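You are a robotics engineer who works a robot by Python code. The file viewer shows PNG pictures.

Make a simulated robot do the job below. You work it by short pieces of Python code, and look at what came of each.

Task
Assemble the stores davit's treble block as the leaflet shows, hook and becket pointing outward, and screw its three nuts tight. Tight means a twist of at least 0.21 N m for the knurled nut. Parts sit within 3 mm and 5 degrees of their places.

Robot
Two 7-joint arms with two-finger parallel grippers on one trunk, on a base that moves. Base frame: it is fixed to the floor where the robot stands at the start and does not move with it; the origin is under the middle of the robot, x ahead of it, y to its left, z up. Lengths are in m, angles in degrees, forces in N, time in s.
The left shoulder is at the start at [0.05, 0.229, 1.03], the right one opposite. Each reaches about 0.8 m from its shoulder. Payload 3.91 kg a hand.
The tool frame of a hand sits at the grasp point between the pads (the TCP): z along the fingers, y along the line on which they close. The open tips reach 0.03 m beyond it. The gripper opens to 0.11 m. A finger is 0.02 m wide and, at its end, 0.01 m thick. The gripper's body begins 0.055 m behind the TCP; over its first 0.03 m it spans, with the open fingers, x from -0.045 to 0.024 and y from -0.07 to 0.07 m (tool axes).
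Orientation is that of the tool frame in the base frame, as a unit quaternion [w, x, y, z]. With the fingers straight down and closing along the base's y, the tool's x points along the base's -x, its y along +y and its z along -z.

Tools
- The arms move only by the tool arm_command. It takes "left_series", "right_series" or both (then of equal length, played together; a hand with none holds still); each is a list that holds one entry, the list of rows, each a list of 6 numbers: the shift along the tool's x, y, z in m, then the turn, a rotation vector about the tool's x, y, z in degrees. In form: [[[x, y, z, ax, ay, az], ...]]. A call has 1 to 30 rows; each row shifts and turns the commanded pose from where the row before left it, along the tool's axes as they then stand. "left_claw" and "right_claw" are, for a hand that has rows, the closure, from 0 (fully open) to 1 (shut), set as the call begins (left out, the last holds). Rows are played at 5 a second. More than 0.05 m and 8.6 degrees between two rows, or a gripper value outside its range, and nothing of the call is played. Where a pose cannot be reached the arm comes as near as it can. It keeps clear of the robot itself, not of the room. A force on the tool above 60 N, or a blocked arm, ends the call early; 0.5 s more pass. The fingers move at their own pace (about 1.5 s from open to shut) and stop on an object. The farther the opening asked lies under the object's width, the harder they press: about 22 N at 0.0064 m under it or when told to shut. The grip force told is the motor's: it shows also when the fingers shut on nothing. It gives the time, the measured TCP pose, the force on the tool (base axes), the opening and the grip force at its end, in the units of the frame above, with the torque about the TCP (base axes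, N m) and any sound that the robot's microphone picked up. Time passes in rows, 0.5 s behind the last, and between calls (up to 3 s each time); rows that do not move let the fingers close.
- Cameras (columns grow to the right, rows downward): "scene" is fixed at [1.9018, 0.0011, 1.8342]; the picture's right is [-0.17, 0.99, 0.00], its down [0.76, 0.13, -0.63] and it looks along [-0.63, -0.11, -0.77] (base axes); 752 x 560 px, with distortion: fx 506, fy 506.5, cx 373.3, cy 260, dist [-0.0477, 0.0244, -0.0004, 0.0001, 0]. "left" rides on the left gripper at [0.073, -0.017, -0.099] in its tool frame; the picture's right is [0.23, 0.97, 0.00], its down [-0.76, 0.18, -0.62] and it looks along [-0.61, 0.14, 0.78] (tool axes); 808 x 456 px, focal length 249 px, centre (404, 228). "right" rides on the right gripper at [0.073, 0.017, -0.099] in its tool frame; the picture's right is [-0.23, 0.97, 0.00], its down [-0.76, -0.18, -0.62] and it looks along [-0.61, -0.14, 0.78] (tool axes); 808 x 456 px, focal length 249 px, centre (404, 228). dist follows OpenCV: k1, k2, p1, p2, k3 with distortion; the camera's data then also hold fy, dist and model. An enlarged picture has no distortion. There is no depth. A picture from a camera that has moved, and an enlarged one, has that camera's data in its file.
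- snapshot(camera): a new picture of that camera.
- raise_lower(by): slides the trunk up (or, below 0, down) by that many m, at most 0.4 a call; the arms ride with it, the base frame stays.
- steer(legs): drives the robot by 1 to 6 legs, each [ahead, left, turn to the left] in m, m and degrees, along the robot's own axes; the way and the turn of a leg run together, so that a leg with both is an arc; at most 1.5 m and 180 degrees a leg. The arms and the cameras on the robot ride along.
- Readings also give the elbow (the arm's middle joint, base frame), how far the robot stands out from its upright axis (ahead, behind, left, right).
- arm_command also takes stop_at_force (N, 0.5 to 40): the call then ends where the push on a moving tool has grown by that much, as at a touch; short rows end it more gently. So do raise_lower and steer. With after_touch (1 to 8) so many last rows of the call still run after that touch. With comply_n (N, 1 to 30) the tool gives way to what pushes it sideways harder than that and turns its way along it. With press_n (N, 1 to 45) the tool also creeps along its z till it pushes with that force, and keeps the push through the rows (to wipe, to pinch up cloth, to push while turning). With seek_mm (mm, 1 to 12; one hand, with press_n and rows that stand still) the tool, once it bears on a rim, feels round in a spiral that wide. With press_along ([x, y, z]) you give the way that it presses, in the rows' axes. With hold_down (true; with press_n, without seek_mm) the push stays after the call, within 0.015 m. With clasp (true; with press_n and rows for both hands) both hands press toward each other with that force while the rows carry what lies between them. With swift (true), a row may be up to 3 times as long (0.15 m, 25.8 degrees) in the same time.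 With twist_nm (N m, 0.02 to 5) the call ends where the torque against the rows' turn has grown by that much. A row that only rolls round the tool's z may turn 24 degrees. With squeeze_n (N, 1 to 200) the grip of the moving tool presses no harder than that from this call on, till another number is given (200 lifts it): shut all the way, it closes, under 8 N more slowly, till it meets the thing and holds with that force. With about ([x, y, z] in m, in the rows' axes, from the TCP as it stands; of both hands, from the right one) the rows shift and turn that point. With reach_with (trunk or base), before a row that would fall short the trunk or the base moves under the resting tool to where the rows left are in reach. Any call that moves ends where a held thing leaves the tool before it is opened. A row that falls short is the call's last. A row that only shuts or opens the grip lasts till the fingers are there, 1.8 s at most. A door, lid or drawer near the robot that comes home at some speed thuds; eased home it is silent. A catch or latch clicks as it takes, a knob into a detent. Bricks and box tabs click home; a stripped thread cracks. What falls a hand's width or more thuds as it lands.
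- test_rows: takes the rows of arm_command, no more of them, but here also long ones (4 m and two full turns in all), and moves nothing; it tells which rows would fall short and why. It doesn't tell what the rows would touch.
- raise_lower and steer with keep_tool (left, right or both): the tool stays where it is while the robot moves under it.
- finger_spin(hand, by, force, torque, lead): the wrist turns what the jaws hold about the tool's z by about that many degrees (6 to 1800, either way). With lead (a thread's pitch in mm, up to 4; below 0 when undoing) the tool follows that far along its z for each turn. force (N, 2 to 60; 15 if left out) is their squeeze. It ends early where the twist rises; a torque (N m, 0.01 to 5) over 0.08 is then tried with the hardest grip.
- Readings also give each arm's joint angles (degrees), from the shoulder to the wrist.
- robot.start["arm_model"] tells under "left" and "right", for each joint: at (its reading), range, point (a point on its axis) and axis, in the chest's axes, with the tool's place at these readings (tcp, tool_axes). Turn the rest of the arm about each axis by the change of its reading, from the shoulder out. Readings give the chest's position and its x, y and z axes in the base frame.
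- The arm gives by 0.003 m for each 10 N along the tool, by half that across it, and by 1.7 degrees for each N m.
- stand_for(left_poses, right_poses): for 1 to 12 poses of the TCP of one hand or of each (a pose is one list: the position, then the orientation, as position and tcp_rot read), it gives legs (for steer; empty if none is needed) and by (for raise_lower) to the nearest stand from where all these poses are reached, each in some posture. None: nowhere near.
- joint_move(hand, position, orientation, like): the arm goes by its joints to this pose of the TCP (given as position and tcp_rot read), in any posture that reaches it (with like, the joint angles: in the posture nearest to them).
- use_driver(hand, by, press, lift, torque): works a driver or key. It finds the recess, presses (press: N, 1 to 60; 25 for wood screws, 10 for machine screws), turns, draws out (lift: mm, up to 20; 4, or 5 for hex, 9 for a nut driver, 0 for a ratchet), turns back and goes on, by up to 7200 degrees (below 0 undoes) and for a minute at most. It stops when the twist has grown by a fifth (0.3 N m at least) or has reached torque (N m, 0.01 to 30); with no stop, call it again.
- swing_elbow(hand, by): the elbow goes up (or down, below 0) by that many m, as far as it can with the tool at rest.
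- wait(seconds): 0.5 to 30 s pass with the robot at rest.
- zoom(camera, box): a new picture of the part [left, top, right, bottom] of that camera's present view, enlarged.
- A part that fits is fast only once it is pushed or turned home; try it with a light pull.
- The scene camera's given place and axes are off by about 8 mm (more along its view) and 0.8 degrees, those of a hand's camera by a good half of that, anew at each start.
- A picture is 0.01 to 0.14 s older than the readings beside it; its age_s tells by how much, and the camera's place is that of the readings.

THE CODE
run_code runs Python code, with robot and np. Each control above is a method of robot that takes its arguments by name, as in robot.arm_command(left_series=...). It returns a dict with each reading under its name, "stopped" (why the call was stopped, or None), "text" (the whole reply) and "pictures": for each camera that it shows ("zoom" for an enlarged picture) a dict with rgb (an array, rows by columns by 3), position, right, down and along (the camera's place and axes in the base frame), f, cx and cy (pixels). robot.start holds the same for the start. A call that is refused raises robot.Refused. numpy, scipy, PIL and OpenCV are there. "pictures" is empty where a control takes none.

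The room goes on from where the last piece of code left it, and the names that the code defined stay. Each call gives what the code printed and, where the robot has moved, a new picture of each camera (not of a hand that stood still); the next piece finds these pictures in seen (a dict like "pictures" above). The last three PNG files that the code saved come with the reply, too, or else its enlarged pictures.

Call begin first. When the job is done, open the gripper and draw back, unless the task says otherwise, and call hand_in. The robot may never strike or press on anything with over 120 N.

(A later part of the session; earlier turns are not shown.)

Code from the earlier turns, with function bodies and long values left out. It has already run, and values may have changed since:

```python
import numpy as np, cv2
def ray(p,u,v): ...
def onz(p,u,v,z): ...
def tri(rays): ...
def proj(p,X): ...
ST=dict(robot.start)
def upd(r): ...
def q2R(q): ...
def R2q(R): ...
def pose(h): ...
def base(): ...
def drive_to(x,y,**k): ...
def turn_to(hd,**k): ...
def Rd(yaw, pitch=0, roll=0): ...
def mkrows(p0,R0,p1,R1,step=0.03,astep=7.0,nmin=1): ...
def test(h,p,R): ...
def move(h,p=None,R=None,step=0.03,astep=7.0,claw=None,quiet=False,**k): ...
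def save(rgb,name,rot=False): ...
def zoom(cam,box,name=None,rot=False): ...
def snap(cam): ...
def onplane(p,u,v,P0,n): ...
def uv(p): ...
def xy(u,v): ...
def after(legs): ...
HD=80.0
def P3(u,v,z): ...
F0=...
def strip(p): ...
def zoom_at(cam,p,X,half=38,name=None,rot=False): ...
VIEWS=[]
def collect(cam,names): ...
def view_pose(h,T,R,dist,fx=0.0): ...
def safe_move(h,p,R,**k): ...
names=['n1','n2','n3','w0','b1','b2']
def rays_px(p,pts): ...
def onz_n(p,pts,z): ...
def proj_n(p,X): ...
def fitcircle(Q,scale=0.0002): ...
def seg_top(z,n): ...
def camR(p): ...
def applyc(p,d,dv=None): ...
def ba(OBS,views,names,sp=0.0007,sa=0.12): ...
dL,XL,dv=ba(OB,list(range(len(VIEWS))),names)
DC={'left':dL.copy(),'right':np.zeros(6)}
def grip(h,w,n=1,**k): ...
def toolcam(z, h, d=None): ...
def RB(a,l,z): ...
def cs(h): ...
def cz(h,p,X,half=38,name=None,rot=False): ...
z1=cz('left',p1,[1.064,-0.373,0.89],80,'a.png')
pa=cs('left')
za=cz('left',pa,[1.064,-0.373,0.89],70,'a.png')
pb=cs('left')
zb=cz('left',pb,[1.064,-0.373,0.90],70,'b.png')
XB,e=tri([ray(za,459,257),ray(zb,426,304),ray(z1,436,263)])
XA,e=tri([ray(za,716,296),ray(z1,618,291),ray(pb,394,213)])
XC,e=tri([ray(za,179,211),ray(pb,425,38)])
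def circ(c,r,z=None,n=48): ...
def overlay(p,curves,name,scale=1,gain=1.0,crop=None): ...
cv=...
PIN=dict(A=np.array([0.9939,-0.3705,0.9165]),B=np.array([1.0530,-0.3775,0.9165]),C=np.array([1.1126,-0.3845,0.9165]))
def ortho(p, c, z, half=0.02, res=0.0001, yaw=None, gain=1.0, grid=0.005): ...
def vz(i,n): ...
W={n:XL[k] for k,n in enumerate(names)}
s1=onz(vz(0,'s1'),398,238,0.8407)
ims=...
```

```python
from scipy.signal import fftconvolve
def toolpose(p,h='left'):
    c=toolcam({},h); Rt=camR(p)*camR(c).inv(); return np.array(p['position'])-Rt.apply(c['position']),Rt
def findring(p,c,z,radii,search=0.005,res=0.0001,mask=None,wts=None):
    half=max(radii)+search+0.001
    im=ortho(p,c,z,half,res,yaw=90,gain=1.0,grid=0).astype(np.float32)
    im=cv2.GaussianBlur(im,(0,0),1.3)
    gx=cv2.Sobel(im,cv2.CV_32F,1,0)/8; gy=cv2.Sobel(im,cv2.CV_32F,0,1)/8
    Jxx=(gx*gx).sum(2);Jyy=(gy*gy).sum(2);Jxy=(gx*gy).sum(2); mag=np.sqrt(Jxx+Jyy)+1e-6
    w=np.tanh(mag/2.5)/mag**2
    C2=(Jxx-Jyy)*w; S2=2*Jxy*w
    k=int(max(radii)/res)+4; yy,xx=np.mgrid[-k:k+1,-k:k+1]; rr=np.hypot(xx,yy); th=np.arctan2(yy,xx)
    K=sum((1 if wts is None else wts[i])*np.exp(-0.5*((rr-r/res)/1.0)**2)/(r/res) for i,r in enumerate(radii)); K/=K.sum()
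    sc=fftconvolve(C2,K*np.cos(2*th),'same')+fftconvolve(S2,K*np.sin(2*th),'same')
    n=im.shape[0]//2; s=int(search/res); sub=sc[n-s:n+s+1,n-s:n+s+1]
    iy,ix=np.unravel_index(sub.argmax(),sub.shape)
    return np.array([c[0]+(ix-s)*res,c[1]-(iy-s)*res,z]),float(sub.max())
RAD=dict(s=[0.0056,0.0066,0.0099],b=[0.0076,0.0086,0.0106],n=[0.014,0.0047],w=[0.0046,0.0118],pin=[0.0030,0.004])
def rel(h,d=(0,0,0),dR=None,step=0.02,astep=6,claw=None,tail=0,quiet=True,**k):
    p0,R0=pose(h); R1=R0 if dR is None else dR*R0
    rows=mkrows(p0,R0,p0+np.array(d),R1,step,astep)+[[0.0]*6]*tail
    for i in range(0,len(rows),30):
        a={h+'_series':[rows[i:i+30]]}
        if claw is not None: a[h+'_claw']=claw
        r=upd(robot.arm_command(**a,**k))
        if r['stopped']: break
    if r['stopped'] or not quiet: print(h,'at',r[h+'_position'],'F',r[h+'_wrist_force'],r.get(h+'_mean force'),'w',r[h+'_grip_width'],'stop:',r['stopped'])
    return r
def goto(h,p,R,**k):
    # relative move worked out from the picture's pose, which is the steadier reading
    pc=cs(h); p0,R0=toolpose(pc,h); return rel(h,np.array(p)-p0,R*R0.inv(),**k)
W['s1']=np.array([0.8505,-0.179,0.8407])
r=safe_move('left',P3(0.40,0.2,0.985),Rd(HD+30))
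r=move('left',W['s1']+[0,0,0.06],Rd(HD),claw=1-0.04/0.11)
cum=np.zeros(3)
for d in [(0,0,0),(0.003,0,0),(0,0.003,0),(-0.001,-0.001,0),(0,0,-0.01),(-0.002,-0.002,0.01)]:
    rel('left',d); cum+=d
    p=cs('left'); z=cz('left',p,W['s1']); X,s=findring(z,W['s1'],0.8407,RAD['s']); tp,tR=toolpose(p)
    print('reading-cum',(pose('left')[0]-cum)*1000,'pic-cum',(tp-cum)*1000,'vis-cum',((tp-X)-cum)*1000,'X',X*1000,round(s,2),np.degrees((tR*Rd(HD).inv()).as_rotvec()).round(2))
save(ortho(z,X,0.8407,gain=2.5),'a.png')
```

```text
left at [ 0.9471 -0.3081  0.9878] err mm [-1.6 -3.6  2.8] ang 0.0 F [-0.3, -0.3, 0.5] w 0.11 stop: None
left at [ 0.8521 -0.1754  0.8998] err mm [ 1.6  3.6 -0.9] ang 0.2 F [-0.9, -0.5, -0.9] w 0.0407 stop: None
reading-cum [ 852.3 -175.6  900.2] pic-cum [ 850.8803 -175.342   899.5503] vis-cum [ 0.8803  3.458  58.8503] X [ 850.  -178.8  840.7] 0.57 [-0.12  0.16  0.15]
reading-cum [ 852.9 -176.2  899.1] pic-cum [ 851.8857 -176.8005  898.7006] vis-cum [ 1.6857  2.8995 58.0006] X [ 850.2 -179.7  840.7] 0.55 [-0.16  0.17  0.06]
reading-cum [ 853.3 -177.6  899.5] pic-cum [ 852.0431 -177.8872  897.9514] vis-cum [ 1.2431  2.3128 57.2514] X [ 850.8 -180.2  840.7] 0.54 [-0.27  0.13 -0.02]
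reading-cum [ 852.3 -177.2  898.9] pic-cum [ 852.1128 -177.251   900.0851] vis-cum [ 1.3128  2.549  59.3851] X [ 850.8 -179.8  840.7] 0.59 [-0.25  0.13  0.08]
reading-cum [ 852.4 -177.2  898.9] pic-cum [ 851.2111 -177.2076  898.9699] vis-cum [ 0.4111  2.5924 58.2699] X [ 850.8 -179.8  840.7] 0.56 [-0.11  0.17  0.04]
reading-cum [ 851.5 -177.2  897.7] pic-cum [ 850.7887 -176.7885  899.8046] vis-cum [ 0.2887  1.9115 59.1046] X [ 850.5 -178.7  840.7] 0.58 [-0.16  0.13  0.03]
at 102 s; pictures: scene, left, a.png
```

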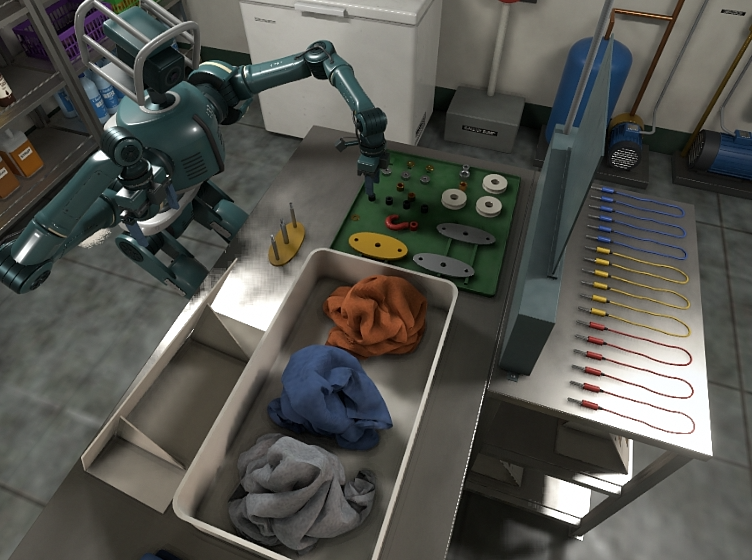

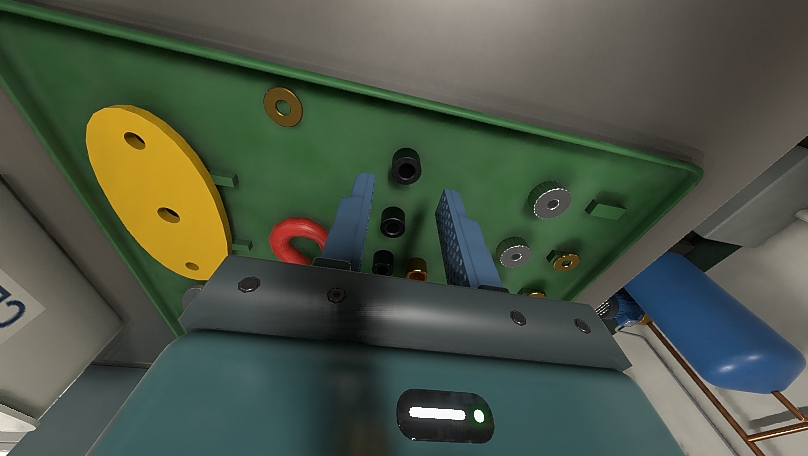

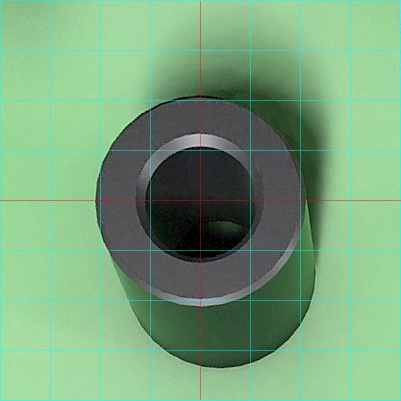

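```python
def look(h='left'):
    # corrected picture, with its place blended with the pose reading to halve the noise
    p=cs(h); tp,tR=toolpose(p,h); sh=0.4*(pose(h)[0]-tp); p['position']=p['position']+sh; p['sh']=sh
    return p,tp+sh,tR
def lz(h,p,X,half=38,name=None,rot=False):
    z=cz(h,p,X,half,name,rot); z['position']=z['position']+p['sh']; return z
def center_over(n,R,dz,radii,h='left',tol=0.0005,off=(0,0,0),half=38,it=3):
    for i in range(it):
        p,tp,tR=look(h); z=lz(h,p,W[n],half); X,s=findring(z,W[n],W[n][2],radii)
        d=X+np.array(off)+[0,0,dz]-tp; ang=np.degrees((R*tR.inv()).magnitude())
        print(n,X*1000,'score %.2f'%s,'d',(d*1000).round(1),'ang %.2f'%ang)
        if s<0.25: raise Exception('weak fit')
        W[n]=X
        if np.linalg.norm(d[:2])<tol and ang<0.35: break
        rel(h,d,R*tR.inv()); tp=tp+d
    return z,tp
def down_to(h,tp,z,f=5,step=0.005,**k):
    return rel(h,(0,0,z-tp[2]),step=step,stop_at_force=f,quiet=False,**k)
z,tp=center_over('s1',Rd(HD),0.045,RAD['s'])
r=down_to('left',tp,W['s1'][2]+0.021)
grip('left',0.0,n=6,squeeze_n=15)
p,tp0,tR0=look(); print(tp0,ST['left_wrist_force'])
r=rel('left',(0,0,0.03),step=0.01,quiet=False)
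p,tp,tR=look(); z=lz('left',p,tp+[0,0,-0.025],45,'a.png',True)
```

```text
s1 [ 850.8 -179.3  840.7] score 0.57 d [ -0.4  -2.3 -13.2] ang 0.20
s1 [ 850.7 -179.2  840.7] score 0.51 d [ 0.  -0.6 -1.2] ang 0.21
s1 [ 851.2 -179.4  840.7] score 0.49 d [-1.  -0.   0.7] ang 0.23
left at [0.8513, -0.1809, 0.86] F [-0.1, 0.0, -0.7] None w 0.0407 stop: None
left grip 0.0202 force 13.0 None
[ 0.8507 -0.1806  0.8606] [-0.2, -0.8, 0.2]
left at [0.8511, -0.181, 0.8903] F [-0.2, -0.2, 0.3] None w 0.0202 stop: None
at 112 s; pictures: scene, left, a.png
```

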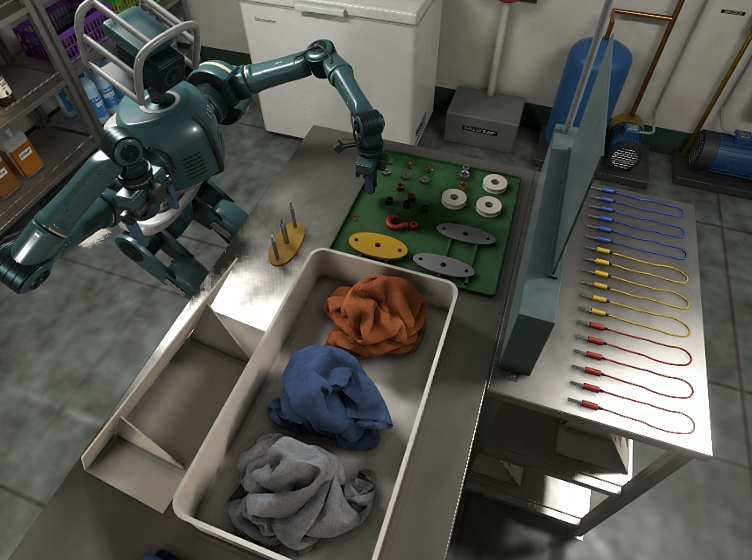

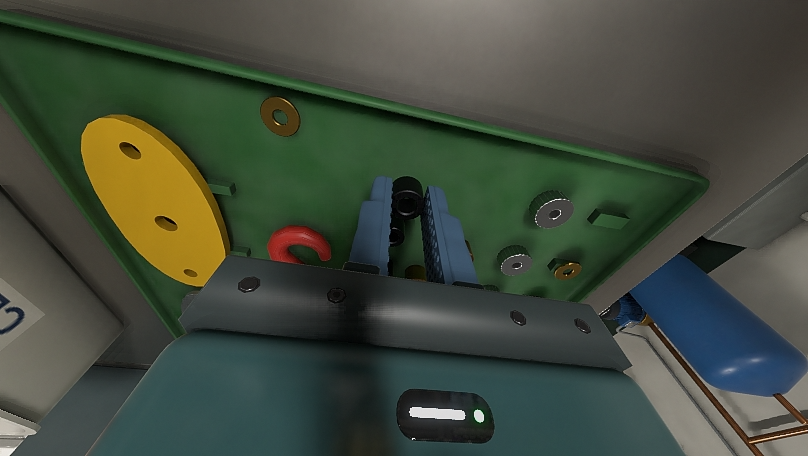

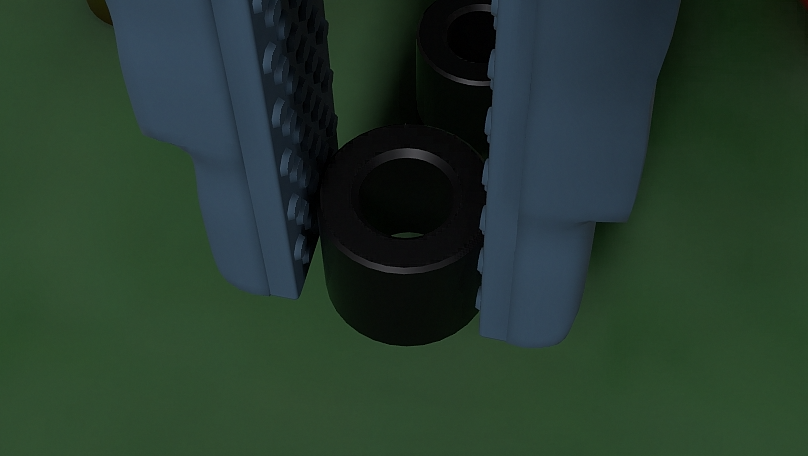

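```python
def held(h,zt,radii,guess=(0,0),half=45,search=0.004):
    p,tp,tR=look(h); G=np.array([guess[0],guess[1],zt]); z=lz(h,p,tp+tR.apply(G),half)
    c=toolcam(z,h); X,s=findring(c,G,zt,radii,search); print('held',(X*1000).round(2),'score %.2f'%s)
    return X,c
HT,c=held('left',0.0196,RAD['s'])
HB=HT+[0,0,0.017]
im1=overlay(c,[circ(HT,.0056),circ(HT,.0105,HT[2]+.0005),circ(HB,.0105,HB[2]-.0005)],None,1,2.5,(254,60,554,380))
rel('left',(0,0,0.095))
R=Rd(HD+3)
r=move('left',PIN['A']-R.apply(HB)+[0,0,0.03],R)
p,tp,tR=look(); z=lz('left',p,PIN['A'],45,'b.png',True)
X,s=findring(z,PIN['A'],PIN['A'][2],RAD['pin'],0.003); print(X,s)
save(np.hstack([im1,ortho(z,X,X[2],0.016,gain=1.5)[:320]]),'a.png')
```

```text
held [-0.5 -0.2 19.6] score 0.40
left at [ 0.9949 -0.373   0.9819] err mm [ 1.3 -2.  -1.2] ang 0.5 F [-0.2, 0.0, -0.1] w 0.0202 stop: None
[ 0.9945 -0.3711  0.9165] 0.2785632637256015
at 116 s; pictures: scene, left, b.png, a.png
```

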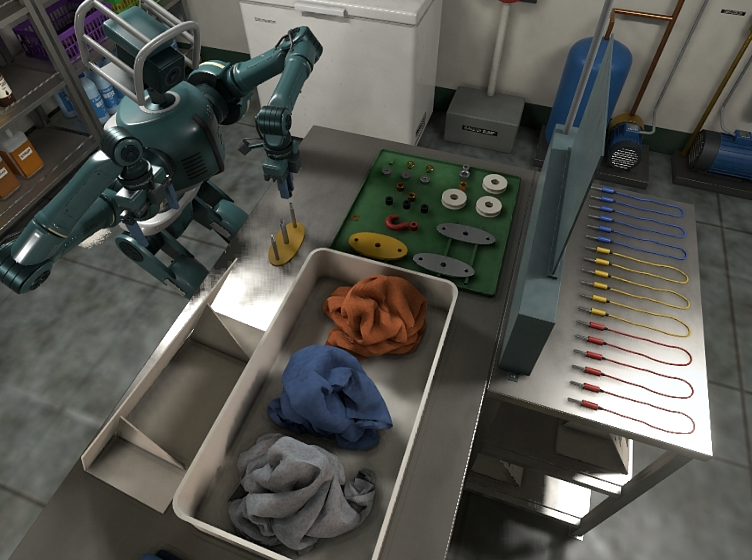

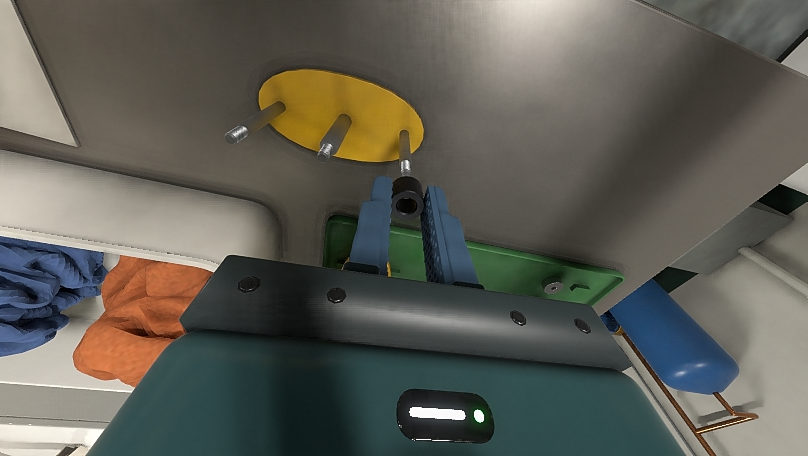

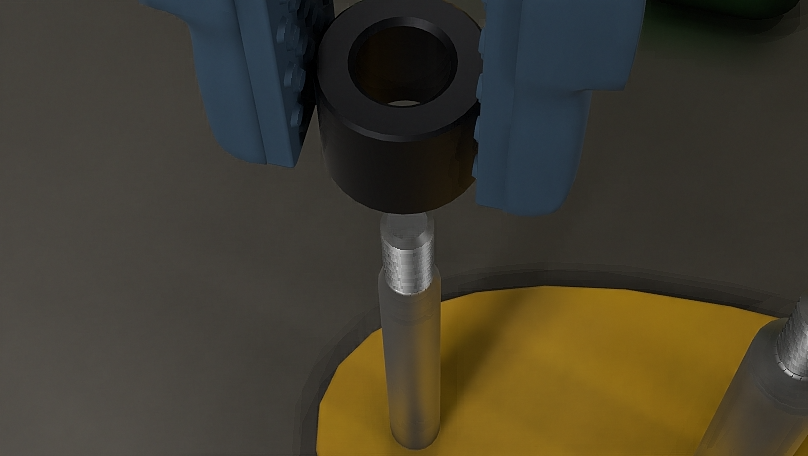

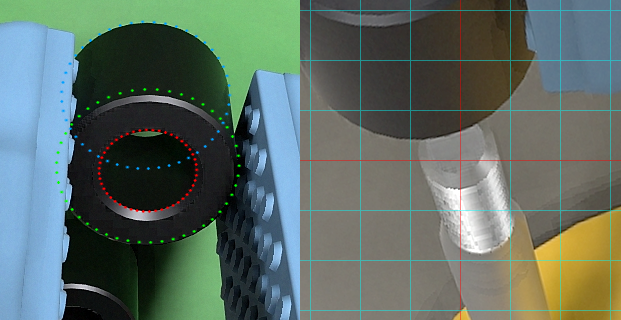

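```python
from scipy.ndimage import map_coordinates
def edgemaps(p,sig=1.2,k=2.0):
    im=255*(p['rgb'].astype(np.float32)/255)**0.7
    im=cv2.GaussianBlur(im,(0,0),sig)
    gx=cv2.Sobel(im,cv2.CV_32F,1,0)/8; gy=cv2.Sobel(im,cv2.CV_32F,0,1)/8
    Jxx=(gx*gx).sum(2);Jyy=(gy*gy).sum(2);Jxy=(gx*gy).sum(2); mag=np.sqrt(Jxx+Jyy)+1e-6
    w=(mag/(mag+k))/mag**2
    return (Jxx-Jyy)*w, 2*Jxy*w
def arc(p,c,r,z,part='all',n=40):
    o=np.array(p['position']); a0=np.arctan2(o[1]-c[1],o[0]-c[0])
    if part=='all': t=np.linspace(0,2*np.pi,n,endpoint=False)
    elif part=='near': t=a0+np.linspace(-1.35,1.35,n//2)
    elif part=='far': t=a0+np.pi+np.linspace(-1.35,1.35,n//2)
    return np.c_[c[0]+r*np.cos(t),c[1]+r*np.sin(t),np.full(len(t),z)],np.c_[-np.sin(t),np.cos(t),0*t]
def sil(p,c,r,z0,z1,n=12):
    o=np.array(p['position']); a0=np.arctan2(o[1]-c[1],o[0]-c[0]); da=np.arccos(min(1,r/np.hypot(o[0]-c[0],o[1]-c[1])))
    zz=np.linspace(z0,z1,n)
    X=np.vstack([np.c_[np.full(n,c[0]+r*np.cos(a0+s*da)),np.full(n,c[1]+r*np.sin(a0+s*da)),zz] for s in (-1,1)])
    return X,np.tile([0,0,1.0],(2*n,1))
def fitmodel(p,model,search=0.003,res=0.0001,maps=None):
    C2,S2=maps or edgemaps(p)
    X=np.vstack([m[0] for m in model]); T=np.vstack([m[1] for m in model])
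    t=proj_n(p,X+T*1e-4)-proj_n(p,X); th=np.arctan2(t[:,0],-t[:,1]); c2,s2=np.cos(2*th),np.sin(2*th)
    g=np.arange(-search,search+1e-9,res); D=np.array([[a,b,0] for a in g for b in g])
    px=proj_n(p,(X[None]+D[:,None]).reshape(-1,3))
    sc=(map_coordinates(C2,[px[:,1],px[:,0]],order=1).reshape(len(D),-1)*c2+map_coordinates(S2,[px[:,1],px[:,0]],order=1).reshape(len(D),-1)*s2).mean(1)
    i=sc.argmax(); return D[i],float(sc[i]),X+D[i]
def pinmodel(p,c,n,zlow):
    zt=c[2]; rs=0.007 if n=='B' else 0.005
    m=[arc(p,c,0.003,zt,'all',30),arc(p,c,0.004,zt-0.001,'near',50),sil(p,c,0.004,zt-0.002,zt-0.013,10)]
    if zlow<zt-0.03: m+=[sil(p,c,rs,zt-0.027,max(zlow+0.012,zt-0.06),10)]
    return m
d,s,Xm=fitmodel(z,pinmodel(z,PIN['A'],'A',0.828)); print(d,s,PIN['A']+d); c=PIN['A']+d
overlay(z,[Xm,arc(z,c,.004,c[2]-.017,'near')[0],arc(z,c,.005,0.828,'near')[0]],'a.png',3,1.6,(330,0,480,280))
```

```text
[0.0004 0.0011 0.    ] 0.5158785439466053 [ 0.9943 -0.3694  0.9165]
at 116 s; pictures: a.png
```

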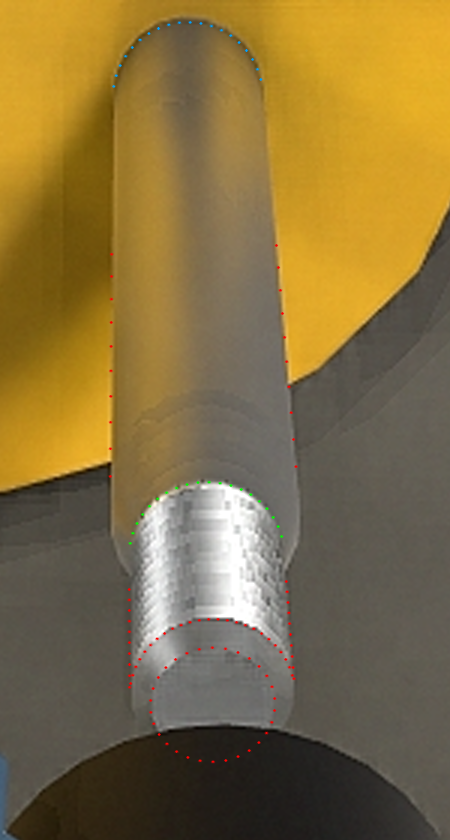

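```python
def pinmodel(p,c,n,zlow):
    zt=c[2]; rs=0.007 if n=='B' else 0.005
    m=[arc(p,c,0.003,zt,'all',30),arc(p,c,0.004,zt-0.001,'near',50),sil(p,c,0.004,zt-0.002,max(zt-0.013,min(zlow+0.002,zt-0.003)),10)]
    if zlow<zt-0.018: m+=[arc(p,c,0.004,zt-0.017,'near',30)]
    if zlow<zt-0.045: m+=[sil(p,c,rs,zt-0.027,max(zlow+0.012,zt-0.06),10)]
    return m
def seepin(h,p,n,zlow,search=0.003):
    z=lz(h,p,PIN[n]-[0,0,0.005],45); d,s,Xm=fitmodel(z,pinmodel(z,PIN[n],n,zlow),search); return PIN[n]+d,s,z,Xm
def align(n,HB,R,dz,zlow,h='left',tol=0.0004,it=3):
    for i in range(it):
        p,tp,tR=look(h); X,s,z,Xm=seepin(h,p,n,zlow)
        d=X+[0,0,dz]-(tp+R.apply(HB)); ang=np.degrees((R*tR.inv()).magnitude())
        print(n,X*1000,'score %.2f'%s,'d',(d*1000).round(1),'ang %.2f'%ang)
        if s<0.25: raise Exception('weak fit')
        if np.linalg.norm(d[:2])<tol and ang<0.35: break
        rel(h,d,R*tR.inv()); tp=tp+d
    PIN[n]=0.5*(PIN[n]+X)
    return z,Xm,tp
z,Xm,tp=align('A',HB,R,0.033,0.828)
r=down_to('left',tp,PIN['A'][2]-0.0175+HB[2],f=3)
p,tp,tR=look(); z=lz('left',p,PIN['A'],45,'b.png',True)
X,s,z,Xm=seepin('left',p,'A',0.9165); print((X-(tp+tR.apply(HT)))*1000,s)
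overlay(z,[Xm],'a.png',2,1.6,(254,80,554,380))
```

```text
A [ 994.3 -369.4  916.5] score 0.55 d [-0.7  2.8  4.6] ang 0.50
A [ 994.3 -370.   916.5] score 0.67 d [ 0.6 -0.7  0.2] ang 0.48
A [ 994.2 -369.8  916.5] score 0.67 d [ 0.3 -0.5 -0.5] ang 0.50
left at [0.9925, -0.3702, 0.9339] F [0.5, -0.3, -0.9] None w 0.0202 stop: None
[ 0.777  -0.226   3.0004] 0.7332076556749678
at 123 s; pictures: scene, left, b.png, a.png
```

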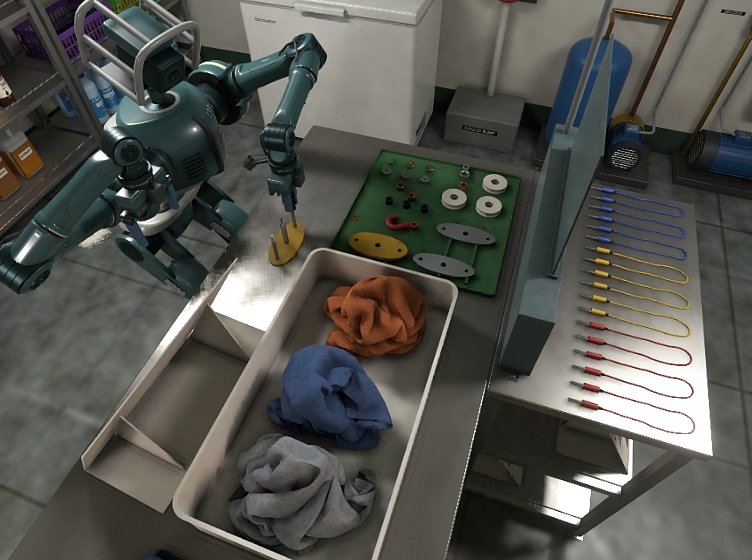

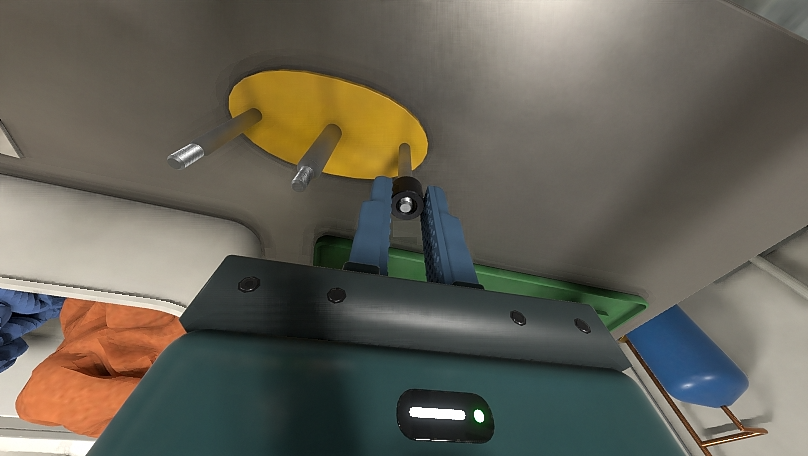

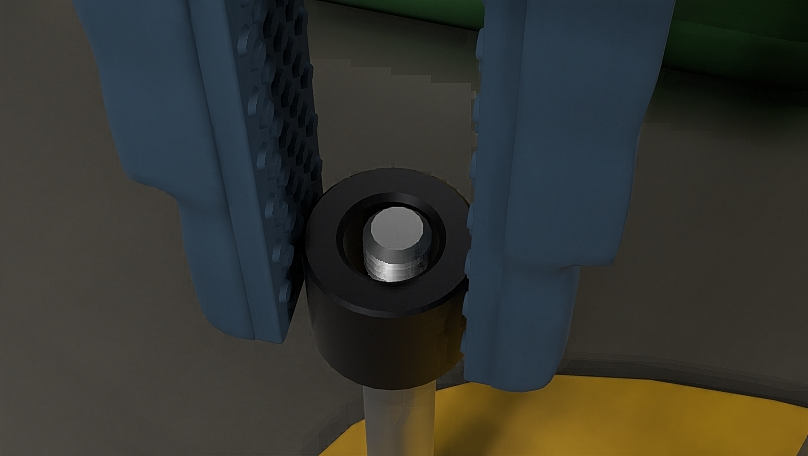

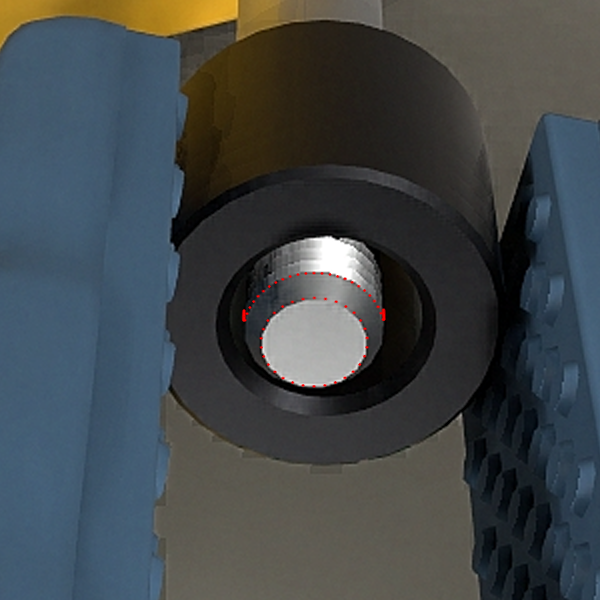

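```python
print(ST['left_joint angles'],np.degrees((tR*R.inv()).as_rotvec()))
rel('left',(0.0007,-0.0002,0))
r=down_to('left',tp,tp[2]-0.03,f=5,tail=2)
p,tp,tR=look(); print(tp,tp+tR.apply(HB),np.degrees((tR*R.inv()).as_rotvec()),ST['left_mean force'],ST['left_joint angles'])
z=lz('left',p,tp+tR.apply(HT),70,'b.png',True)
```

```text
[118.0, 8.5, -103.0, 96.9, -63.3, 79.0, -93.7] [ 0.1159 -0.3645  0.2167]
left at [0.9939, -0.3696, 0.9045] F [-1.4, -0.6, -0.6] [-1.53, -1.04, -0.07] w 0.0202 stop: None
[ 0.9943 -0.3699  0.9043] [ 0.9947 -0.3694  0.8677] [ 0.0505 -0.1409  0.2112] [-1.43, -1.47, -0.74] [115.3, 7.8, -105.1, 97.7, -66.2, 76.3, -92.6]
at 126 s; pictures: scene, left, b.png
```

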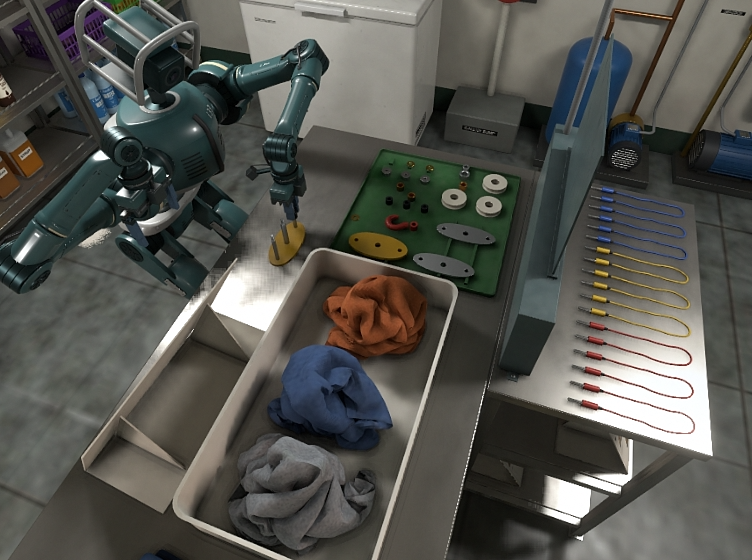

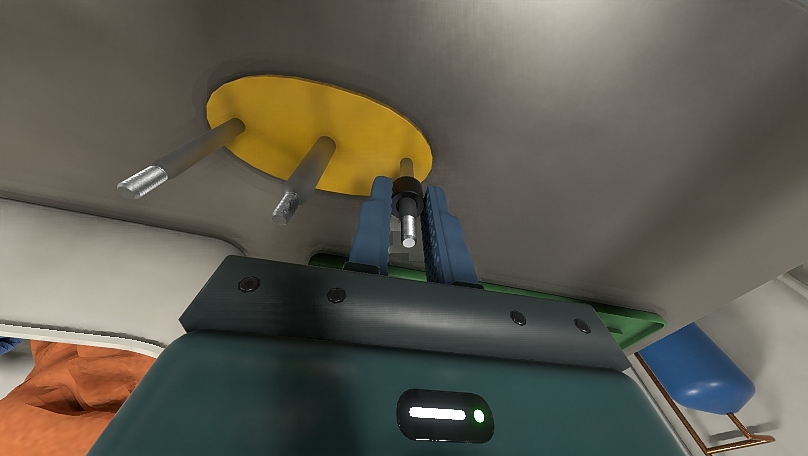

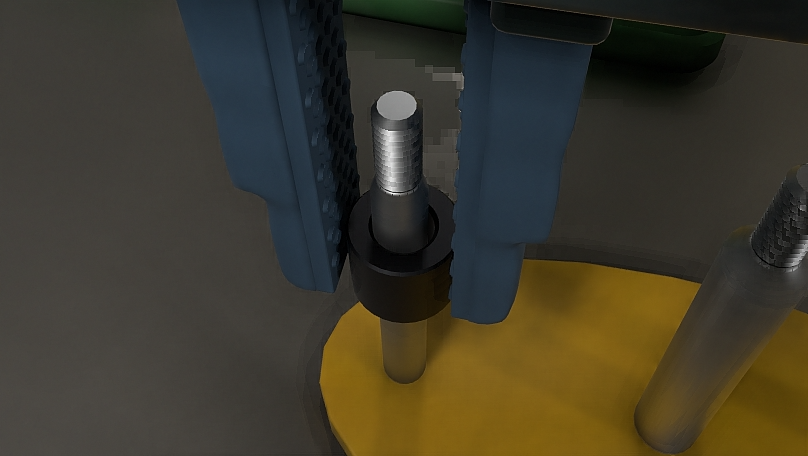

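```python
rel('left',(-0.0003,-0.0003,0))
r=down_to('left',tp,0.8295+HB[2],f=5,tail=2)
grip('left',0.036)
p,tp,tR=look(); z=lz('left',p,tp+tR.apply(HT),70,'b.png',True)
r=rel('left',(0,0,0.11),step=0.02,stop_at_force=8,quiet=False)
p,tp,tR=look()
for n in 'ABC':
    X,s,z,Xm=seepin('left',p,n,0.85); print(n,(X-PIN[n])*1000,s)
```

```text
left at [0.9948, -0.3709, 0.8652] F [-0.5, 0.2, 0.3] [-0.06, 0.18, 0.09] w 0.0202 stop: None
left grip 0.0364 force 0.1 None
left at [0.9928, -0.3716, 0.9773] F [1.0, -0.3, 0.5] None w 0.0364 stop: None
A [-1.1  1.   0. ] 0.6162257017856207
B [-0.8  0.4  0. ] 0.5888832601216154
C [-0.9 -0.3  0. ] 0.6497858584802294
at 135 s; pictures: scene, left, b.png
```

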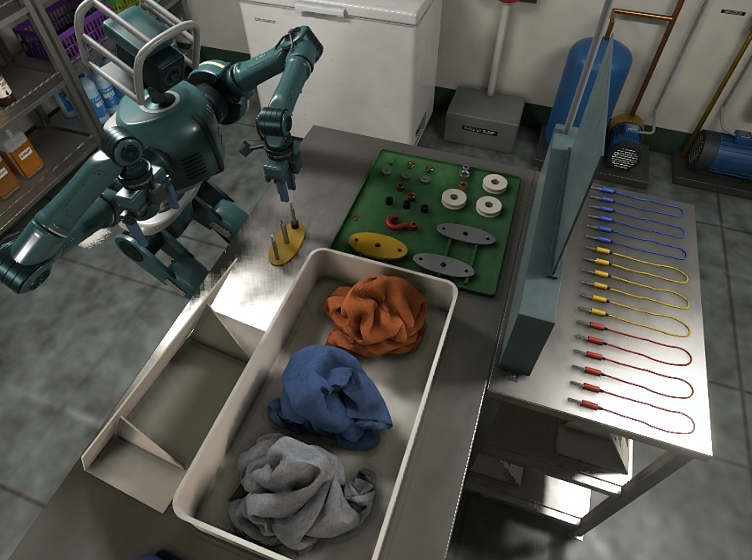

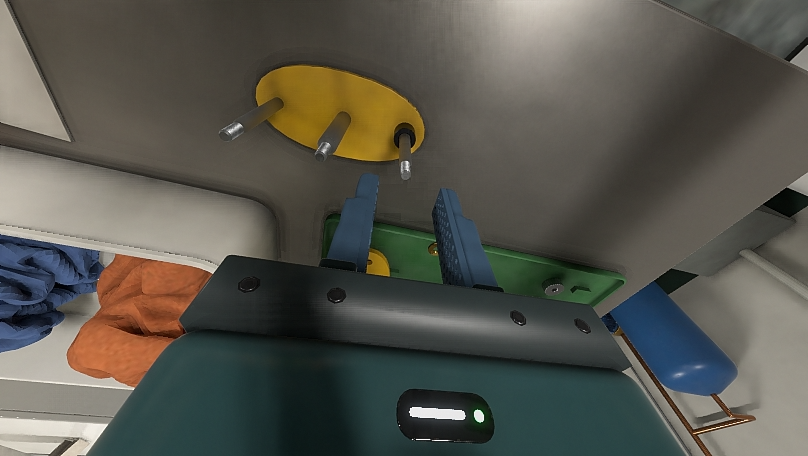

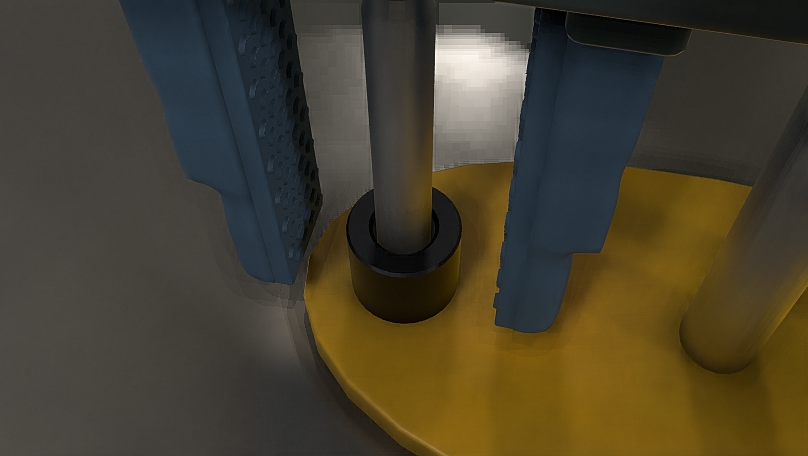

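```python
for n in ('s2','s3','s4'):
    z=vz(0,n); g=onz(z,*proj(VIEWS[0]['z'][n],F0[n]+[0,0,0.005]),0.8407); X,s=findring(z,g,0.8407,RAD['s'],0.008); W[n]=X; print(n,X,uv(X),s)
def must(r):
    if r is None or r['stopped']: raise Exception('stopped: %s'%(None if r is None else r['stopped']))
    return r
def travel(h,p,R,zsafe=0.985,claw=None):
    p0,R0=pose(h)
    if p0[2]<zsafe-0.004: must(rel(h,(0,0,zsafe-p0[2]),step=0.025))
    q=np.array([p[0],p[1],max(zsafe,p[2])])
    must(safe_move(h,q,R,claw=claw,quiet=True))
    if p[2]<q[2]: must(safe_move(h,p,R,quiet=True))
def pick_ring(n,yaw,height,depth=0.009,opening=0.036,sq=15,h='left',radii=None,zsafe=0.985,lift=0.03):
    R=Rd(yaw); radii=radii or RAD[n[0]]
    travel(h,W[n]+[0,0,0.048],R,zsafe,claw=1-opening/0.11)
    z,tp=center_over(n,R,0.045,radii,h,tol=0.0006)
    must(down_to(h,tp,W[n][2]+0.03-depth))
    grip(h,0.0,n=6,squeeze_n=sq)
    p,tp0,tR0=look(h); zt=tp0[2]-W[n][2]
    must(rel(h,(0,0,lift),step=0.01))
    HT,c=held(h,zt,radii); HB=HT+[0,0,height]
    im=overlay(c,[circ(HT,radii[0]),circ(HB,max(radii)+0.0004,HB[2]-.0005)],None,1,2.0,(254,60,554,380))
    return HT,HB,im[::-1,::-1]
HT,HB,im=pick_ring('s2',HD,0.017)
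save(im,'a.png')
```

```text
s2 [ 0.8591 -0.1279  0.8407] [0.2812 0.3584] 0.43187412196527725
s3 [ 0.8675 -0.0766  0.8407] [0.2805 0.4104] 0.49635665461391154
s4 [ 0.8759 -0.0253  0.8407] [0.2799 0.4623] 0.48044931806634755
s2 [ 859.6136 -128.7973  840.7   ] score 0.48 d [ 1.5 -2.1 -1.8] ang 0.23
s2 [ 859.4136 -128.3973  840.7   ] score 0.45 d [ 0.3 -0.4  0.3] ang 0.38
s2 [ 859.6136 -128.4973  840.7   ] score 0.49 d [-0.1  0.9  0.1] ang 0.44
left at [0.8611, -0.1284, 0.862] F [-1.0, -0.1, -0.1] None w 0.0364 stop: None
left grip 0.0203 force 12.9 None
held [ 1.5  -0.3  20.73] score 0.42
at 148 s; pictures: scene, left, a.png
```

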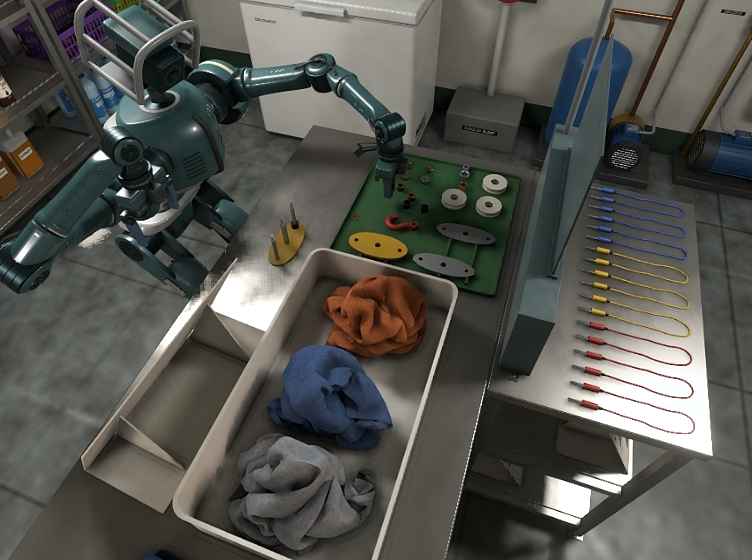

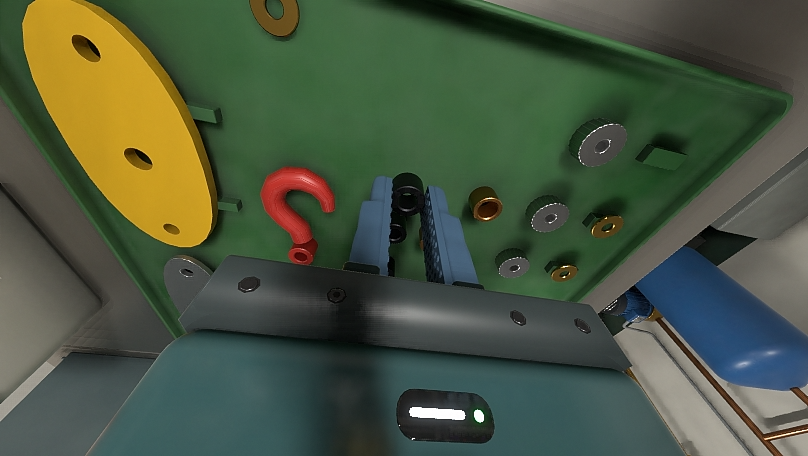

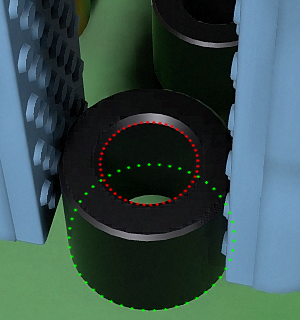

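```python
def relieve(h,thr=1.2):
    F=np.array(ST[h+'_mean force'],float); F[2]=0
    if np.linalg.norm(F)>thr:
        d=np.clip(F*0.00018,-0.0008,0.0008); rel(h,d); print('relieve',F,d*1000)
def thread_on(n,HT,HB,R,zlow,h='left',zsafe=0.985,dz=0.033):
    travel(h,PIN[n]-R.apply(HB)+[0,0,dz+0.004],R,zsafe)
    z,Xm,tp=align(n,HB,R,dz,zlow,h,tol=0.0005,it=2)
    zb=(tp+R.apply(HB))[2]; hgt=(R.apply(HT)-R.apply(HB))[2]
    must(rel(h,(0,0,PIN[n][2]-min(hgt,0.016)-zb),step=0.005,stop_at_force=3,quiet=False))
    p,tp,tR=look(h); X,s,z,Xm=seepin(h,p,n,PIN[n][2]); d=X-(tp+tR.apply(HT)); print('pin - bore',(d*1000).round(2),'score %.2f'%s)
    im=overlay(z,[Xm],None,1,1.6,(254,60,554,380))[::-1,::-1]
    if s>0.3 and np.linalg.norm(d[:2])<0.0025: rel(h,(d[0]*0.8,d[1]*0.8,0))
    return tp,tR,im
def slide_down(HB,zlow,h='left',gap=0.0015,f=5,seg=0.022):
    for i in range(8):
        p,tp,tR=look(h); zb=(tp+tR.apply(HB))[2]; rem=zb-(zlow+gap)
        last=rem<seg*1.3
        r=rel(h,(0,0,-(rem if last else seg)),step=0.005,stop_at_force=f,tail=2,quiet=False)
        if r['stopped']:
            p,tp,tR=look(h); print('bottom now',(tp+tR.apply(HB))[2],'want',zlow); return False
        if last: return True
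        upd(robot.wait(seconds=0.5)); relieve(h)
def let_go(h,opening,HT,name='b.png',up=0.985,half=70):
    grip(h,opening)
    p,tp,tR=look(h); z=lz(h,p,tp+tR.apply(HT),half,name,True)
    must(rel(h,(0,0,up-tp[2]),step=0.02,stop_at_force=8))
    return z
R=Rd(HD+3)
tp,tR,im=thread_on('C',HT,HB,R,0.828); save(im,'a.png')
if slide_down(HB,0.828): let_go('left',0.036,HT)
```

```text
Traceback (most recent call last):
  File "code40", line 30, in <module>
    tp,tR,im=thread_on('C',HT,HB,R,0.828); save(im,'a.png')
             ~~~~~~~~~^^^^^^^^^^^^^^^^^^^
  File "code40", line 7, in thread_on
    travel(h,PIN[n]-R.apply(HB)+[0,0,dz+0.004],R,zsafe)
    ~~~~~~^^^^^^^^^^^^^^^^^^^^^^^^^^^^^^^^^^^^^^^^^^^^^
  File "code39", line 11, in travel
    must(safe_move(h,q,R,claw=claw,quiet=True))
    ~~~~^^^^^^^^^^^^^^^^^^^^^^^^^^^^^^^^^^^^^^^
  File "code39", line 5, in must
    if r is None or r['stopped']: raise Exception('stopped: %s'%(None if r is None else r['stopped']))
                                  ^^^^^^^^^^^^^^^^^^^^^^^^^^^^^^^^^^^^^^^^^^^^^^^^^^^^^^^^^^^^^^^^^^^^
Exception: stopped: stopped in row 12 (left hand): the held thing left the tool; the commanded pose is now the measured one
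at 152 s; pictures: scene, left
```

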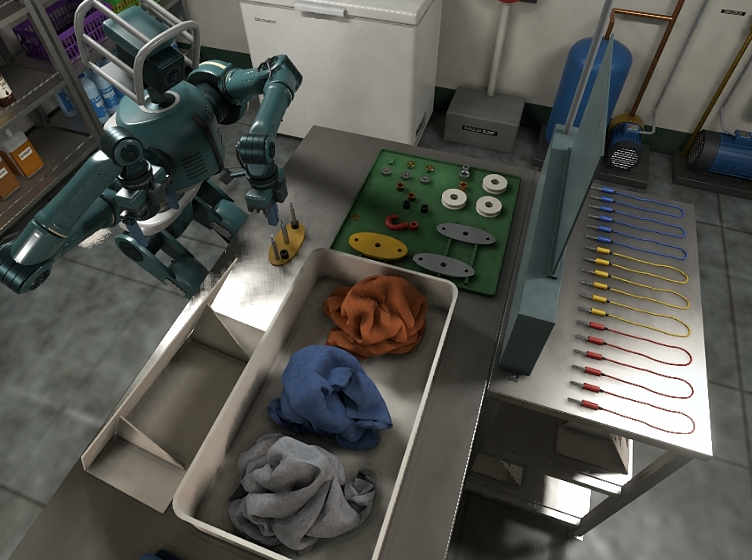

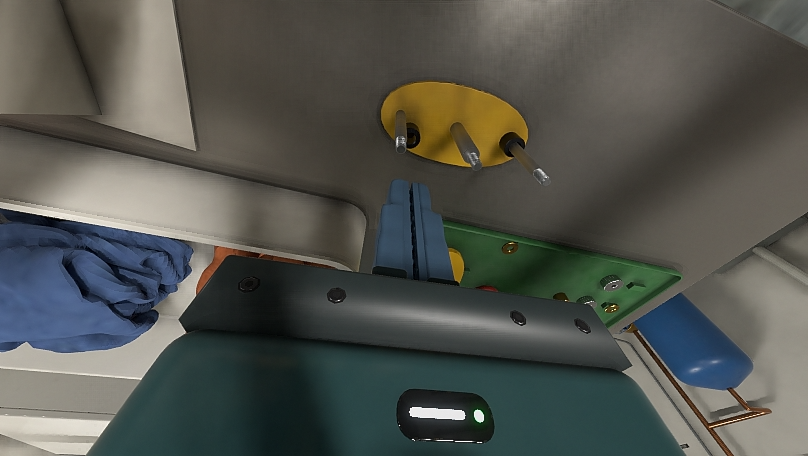

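```python
print(ST['text'])
grip('left',0.06)
p,tp,tR=look(); z=lz('left',p,PIN['C']+[-0.01,0.01,-0.07],45,'a.png',True)
zs=zoom('scene',[255,200,320,275],'b.png')
for n in 'ABC':
    X,s,_,Xm=seepin('left',p,n,0.85); print(n,(X-PIN[n])*1000,s)
```

```text
clock: 152.5
left_position: [1.1082, -0.3746, 0.9917]
left_tcp_rot: [-0.001, -0.663, 0.748, 0.003]
left_wrist_force: [-0.4, 0.0, 0.5]
left_ft_torque: [0.03, 0.03, 0.01]
left_grip_width: 0.0004
left_grip_force: 0.0
left_joint angles: [118.7, -14.0, -97.2, 63.9, -59.0, 90.5, -100.3]
left_elbow: [0.8131, -0.41, 1.1707]
right_position: [1.2133, -0.6001, 1.0538]
right_tcp_rot: [0.0, -0.64, 0.768, 0.0]
right_wrist_force: [-0.3, -1.1, 0.4]
right_ft_torque: [0.01, -0.02, -0.05]
right_grip_width: 0.11
right_grip_force: 0.1
right_joint angles: [168.9, 79.0, -114.9, 135.7, -39.9, 114.9, -115.1]
right_elbow: [1.4216, -0.7644, 1.1032]
left joints allow a turn about the tool's z of: [70.0, -160.0]
trunk travel left (down, up): [-0.25, 0.253]
robot x, y, heading: [0.8861, -0.7402, 79.5]
stands out: [0.445, 0.295, 0.295, 0.595]
chest position: [0.8879, -0.7404, 1.0301]
chest axes: [[0.1817, 0.9834, 0.0002], [-0.9834, 0.1817, 0.0003], [0.0003, -0.0002, 1.0]]
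heard: thud
stopped in row 12 (left hand): the held thing left the tool; the commanded pose is now the measured one
left grip 0.0598 force 0.1 None
A [-0.5  0.9  0. ] 0.5959399175835113
B [0.  0.4 0. ] 0.5439872672775764
C [-0.2 -0.5  0. ] 0.7677780346047876
at 155 s; pictures: scene, left, a.png, b.png
```

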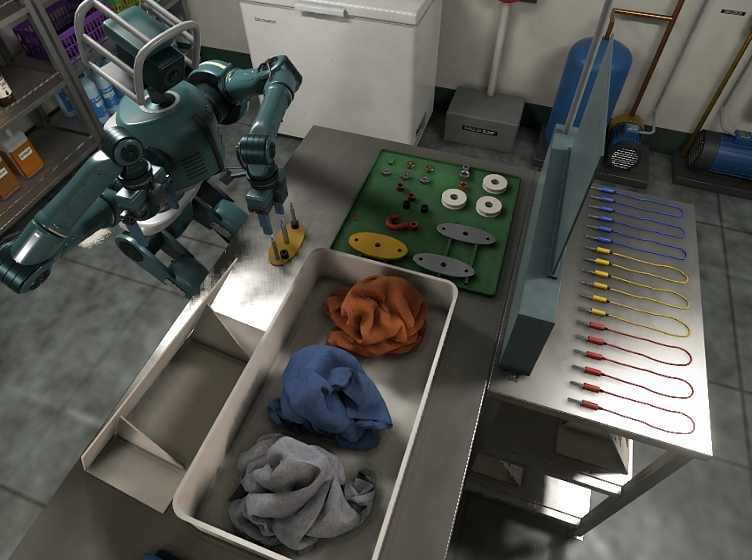

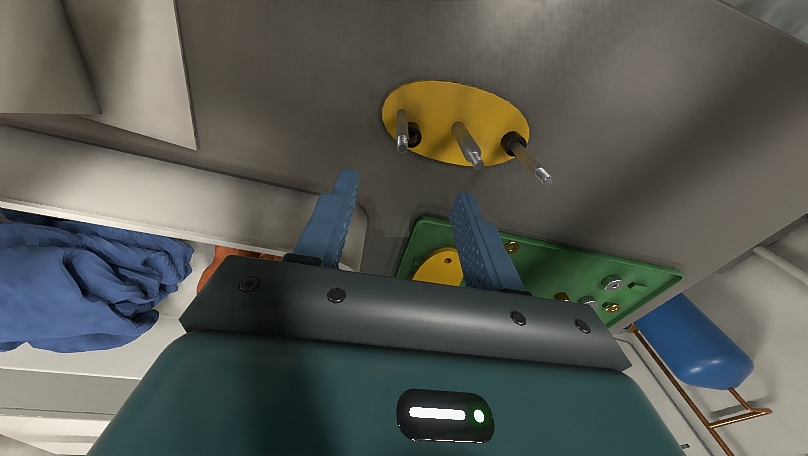

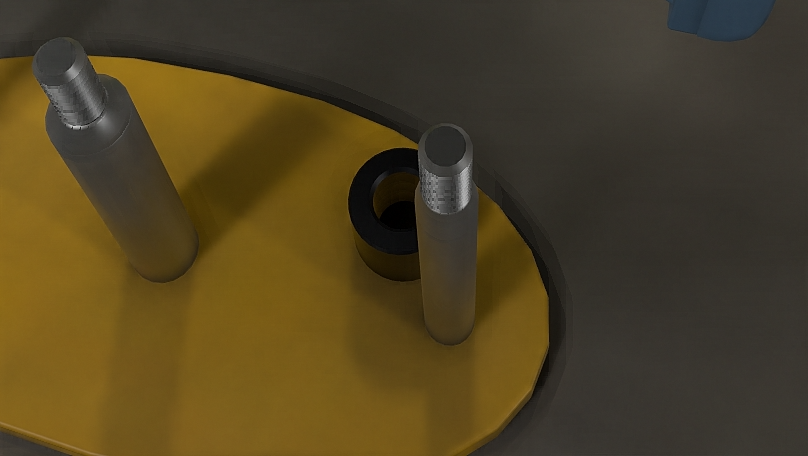

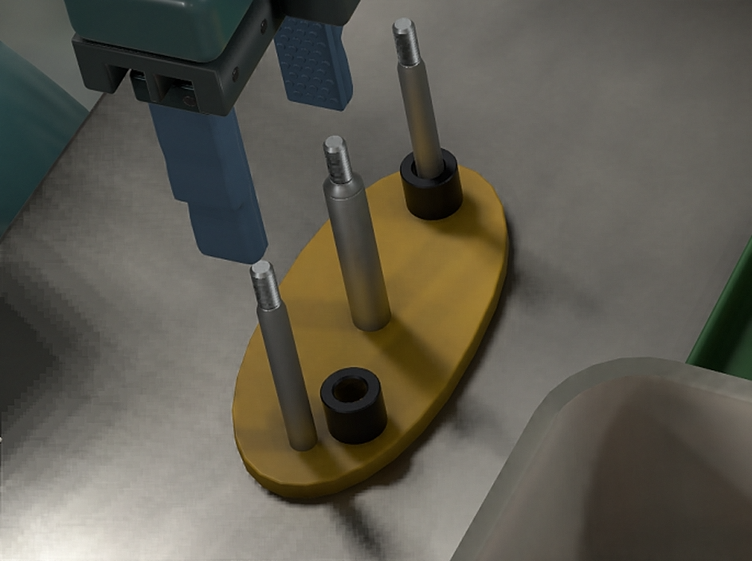

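```python
g=onz(z,807-402,455-200,0.845); X,s=findring(z,g,0.845,RAD['s']); print(X,s); W['s2']=X
dC=PIN['C']-X; print(dC,np.degrees(np.arctan2(dC[1],dC[0])),np.linalg.norm(dC[:2]))
yaw=np.degrees(np.arctan2(dC[1],dC[0]))+360
R=Rd(yaw); print('pins in tool frame',[R.inv().apply(PIN[n]-X)[:2] for n in 'ABC'])
for y in (HD+70,HD+150,yaw):
    must(safe_move('left',[X[0],X[1],0.99],Rd(y))); print(ST['left_joint angles'])
grip('left',0.034)
p,tp,tR=look(); z=lz('left',p,X,60,'a.png',True)
```

```text
[ 1.1014 -0.3689  0.845 ] 0.3792687070416133
[ 0.0112 -0.0156  0.0715] -54.28322386599157 0.0191941545133321
pins in tool frame [array([ 0.0617, -0.0879]), array([ 0.0213, -0.0443]), array([-0.0192, -0.    ])]
left at [ 1.1037 -0.37    0.9894] err mm [ 2.3 -1.1 -0.6] ang 0.1 F [0.6, 0.2, -0.3] w 0.0598 stop: None
[124.0, -13.9, -105.3, 65.1, -50.2, 85.1, -36.9]
left at [ 1.0998 -0.3683  0.9887] err mm [-1.6  0.6 -1.3] ang 0.3 F [0.5, 0.1, 0.1] w 0.0598 stop: None
[133.1, -16.6, -118.0, 65.7, -34.3, 78.4, 35.9]
left at [ 1.1033 -0.3685  0.9907] err mm [1.9 0.4 0.7] ang 0.4 F [0.1, -0.1, -0.5] w 0.0598 stop: None
[132.0, -16.4, -116.0, 65.3, -36.7, 79.3, 112.6]
left grip 0.0336 force 0.0 None
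at 164 s; pictures: scene, left, a.png
```

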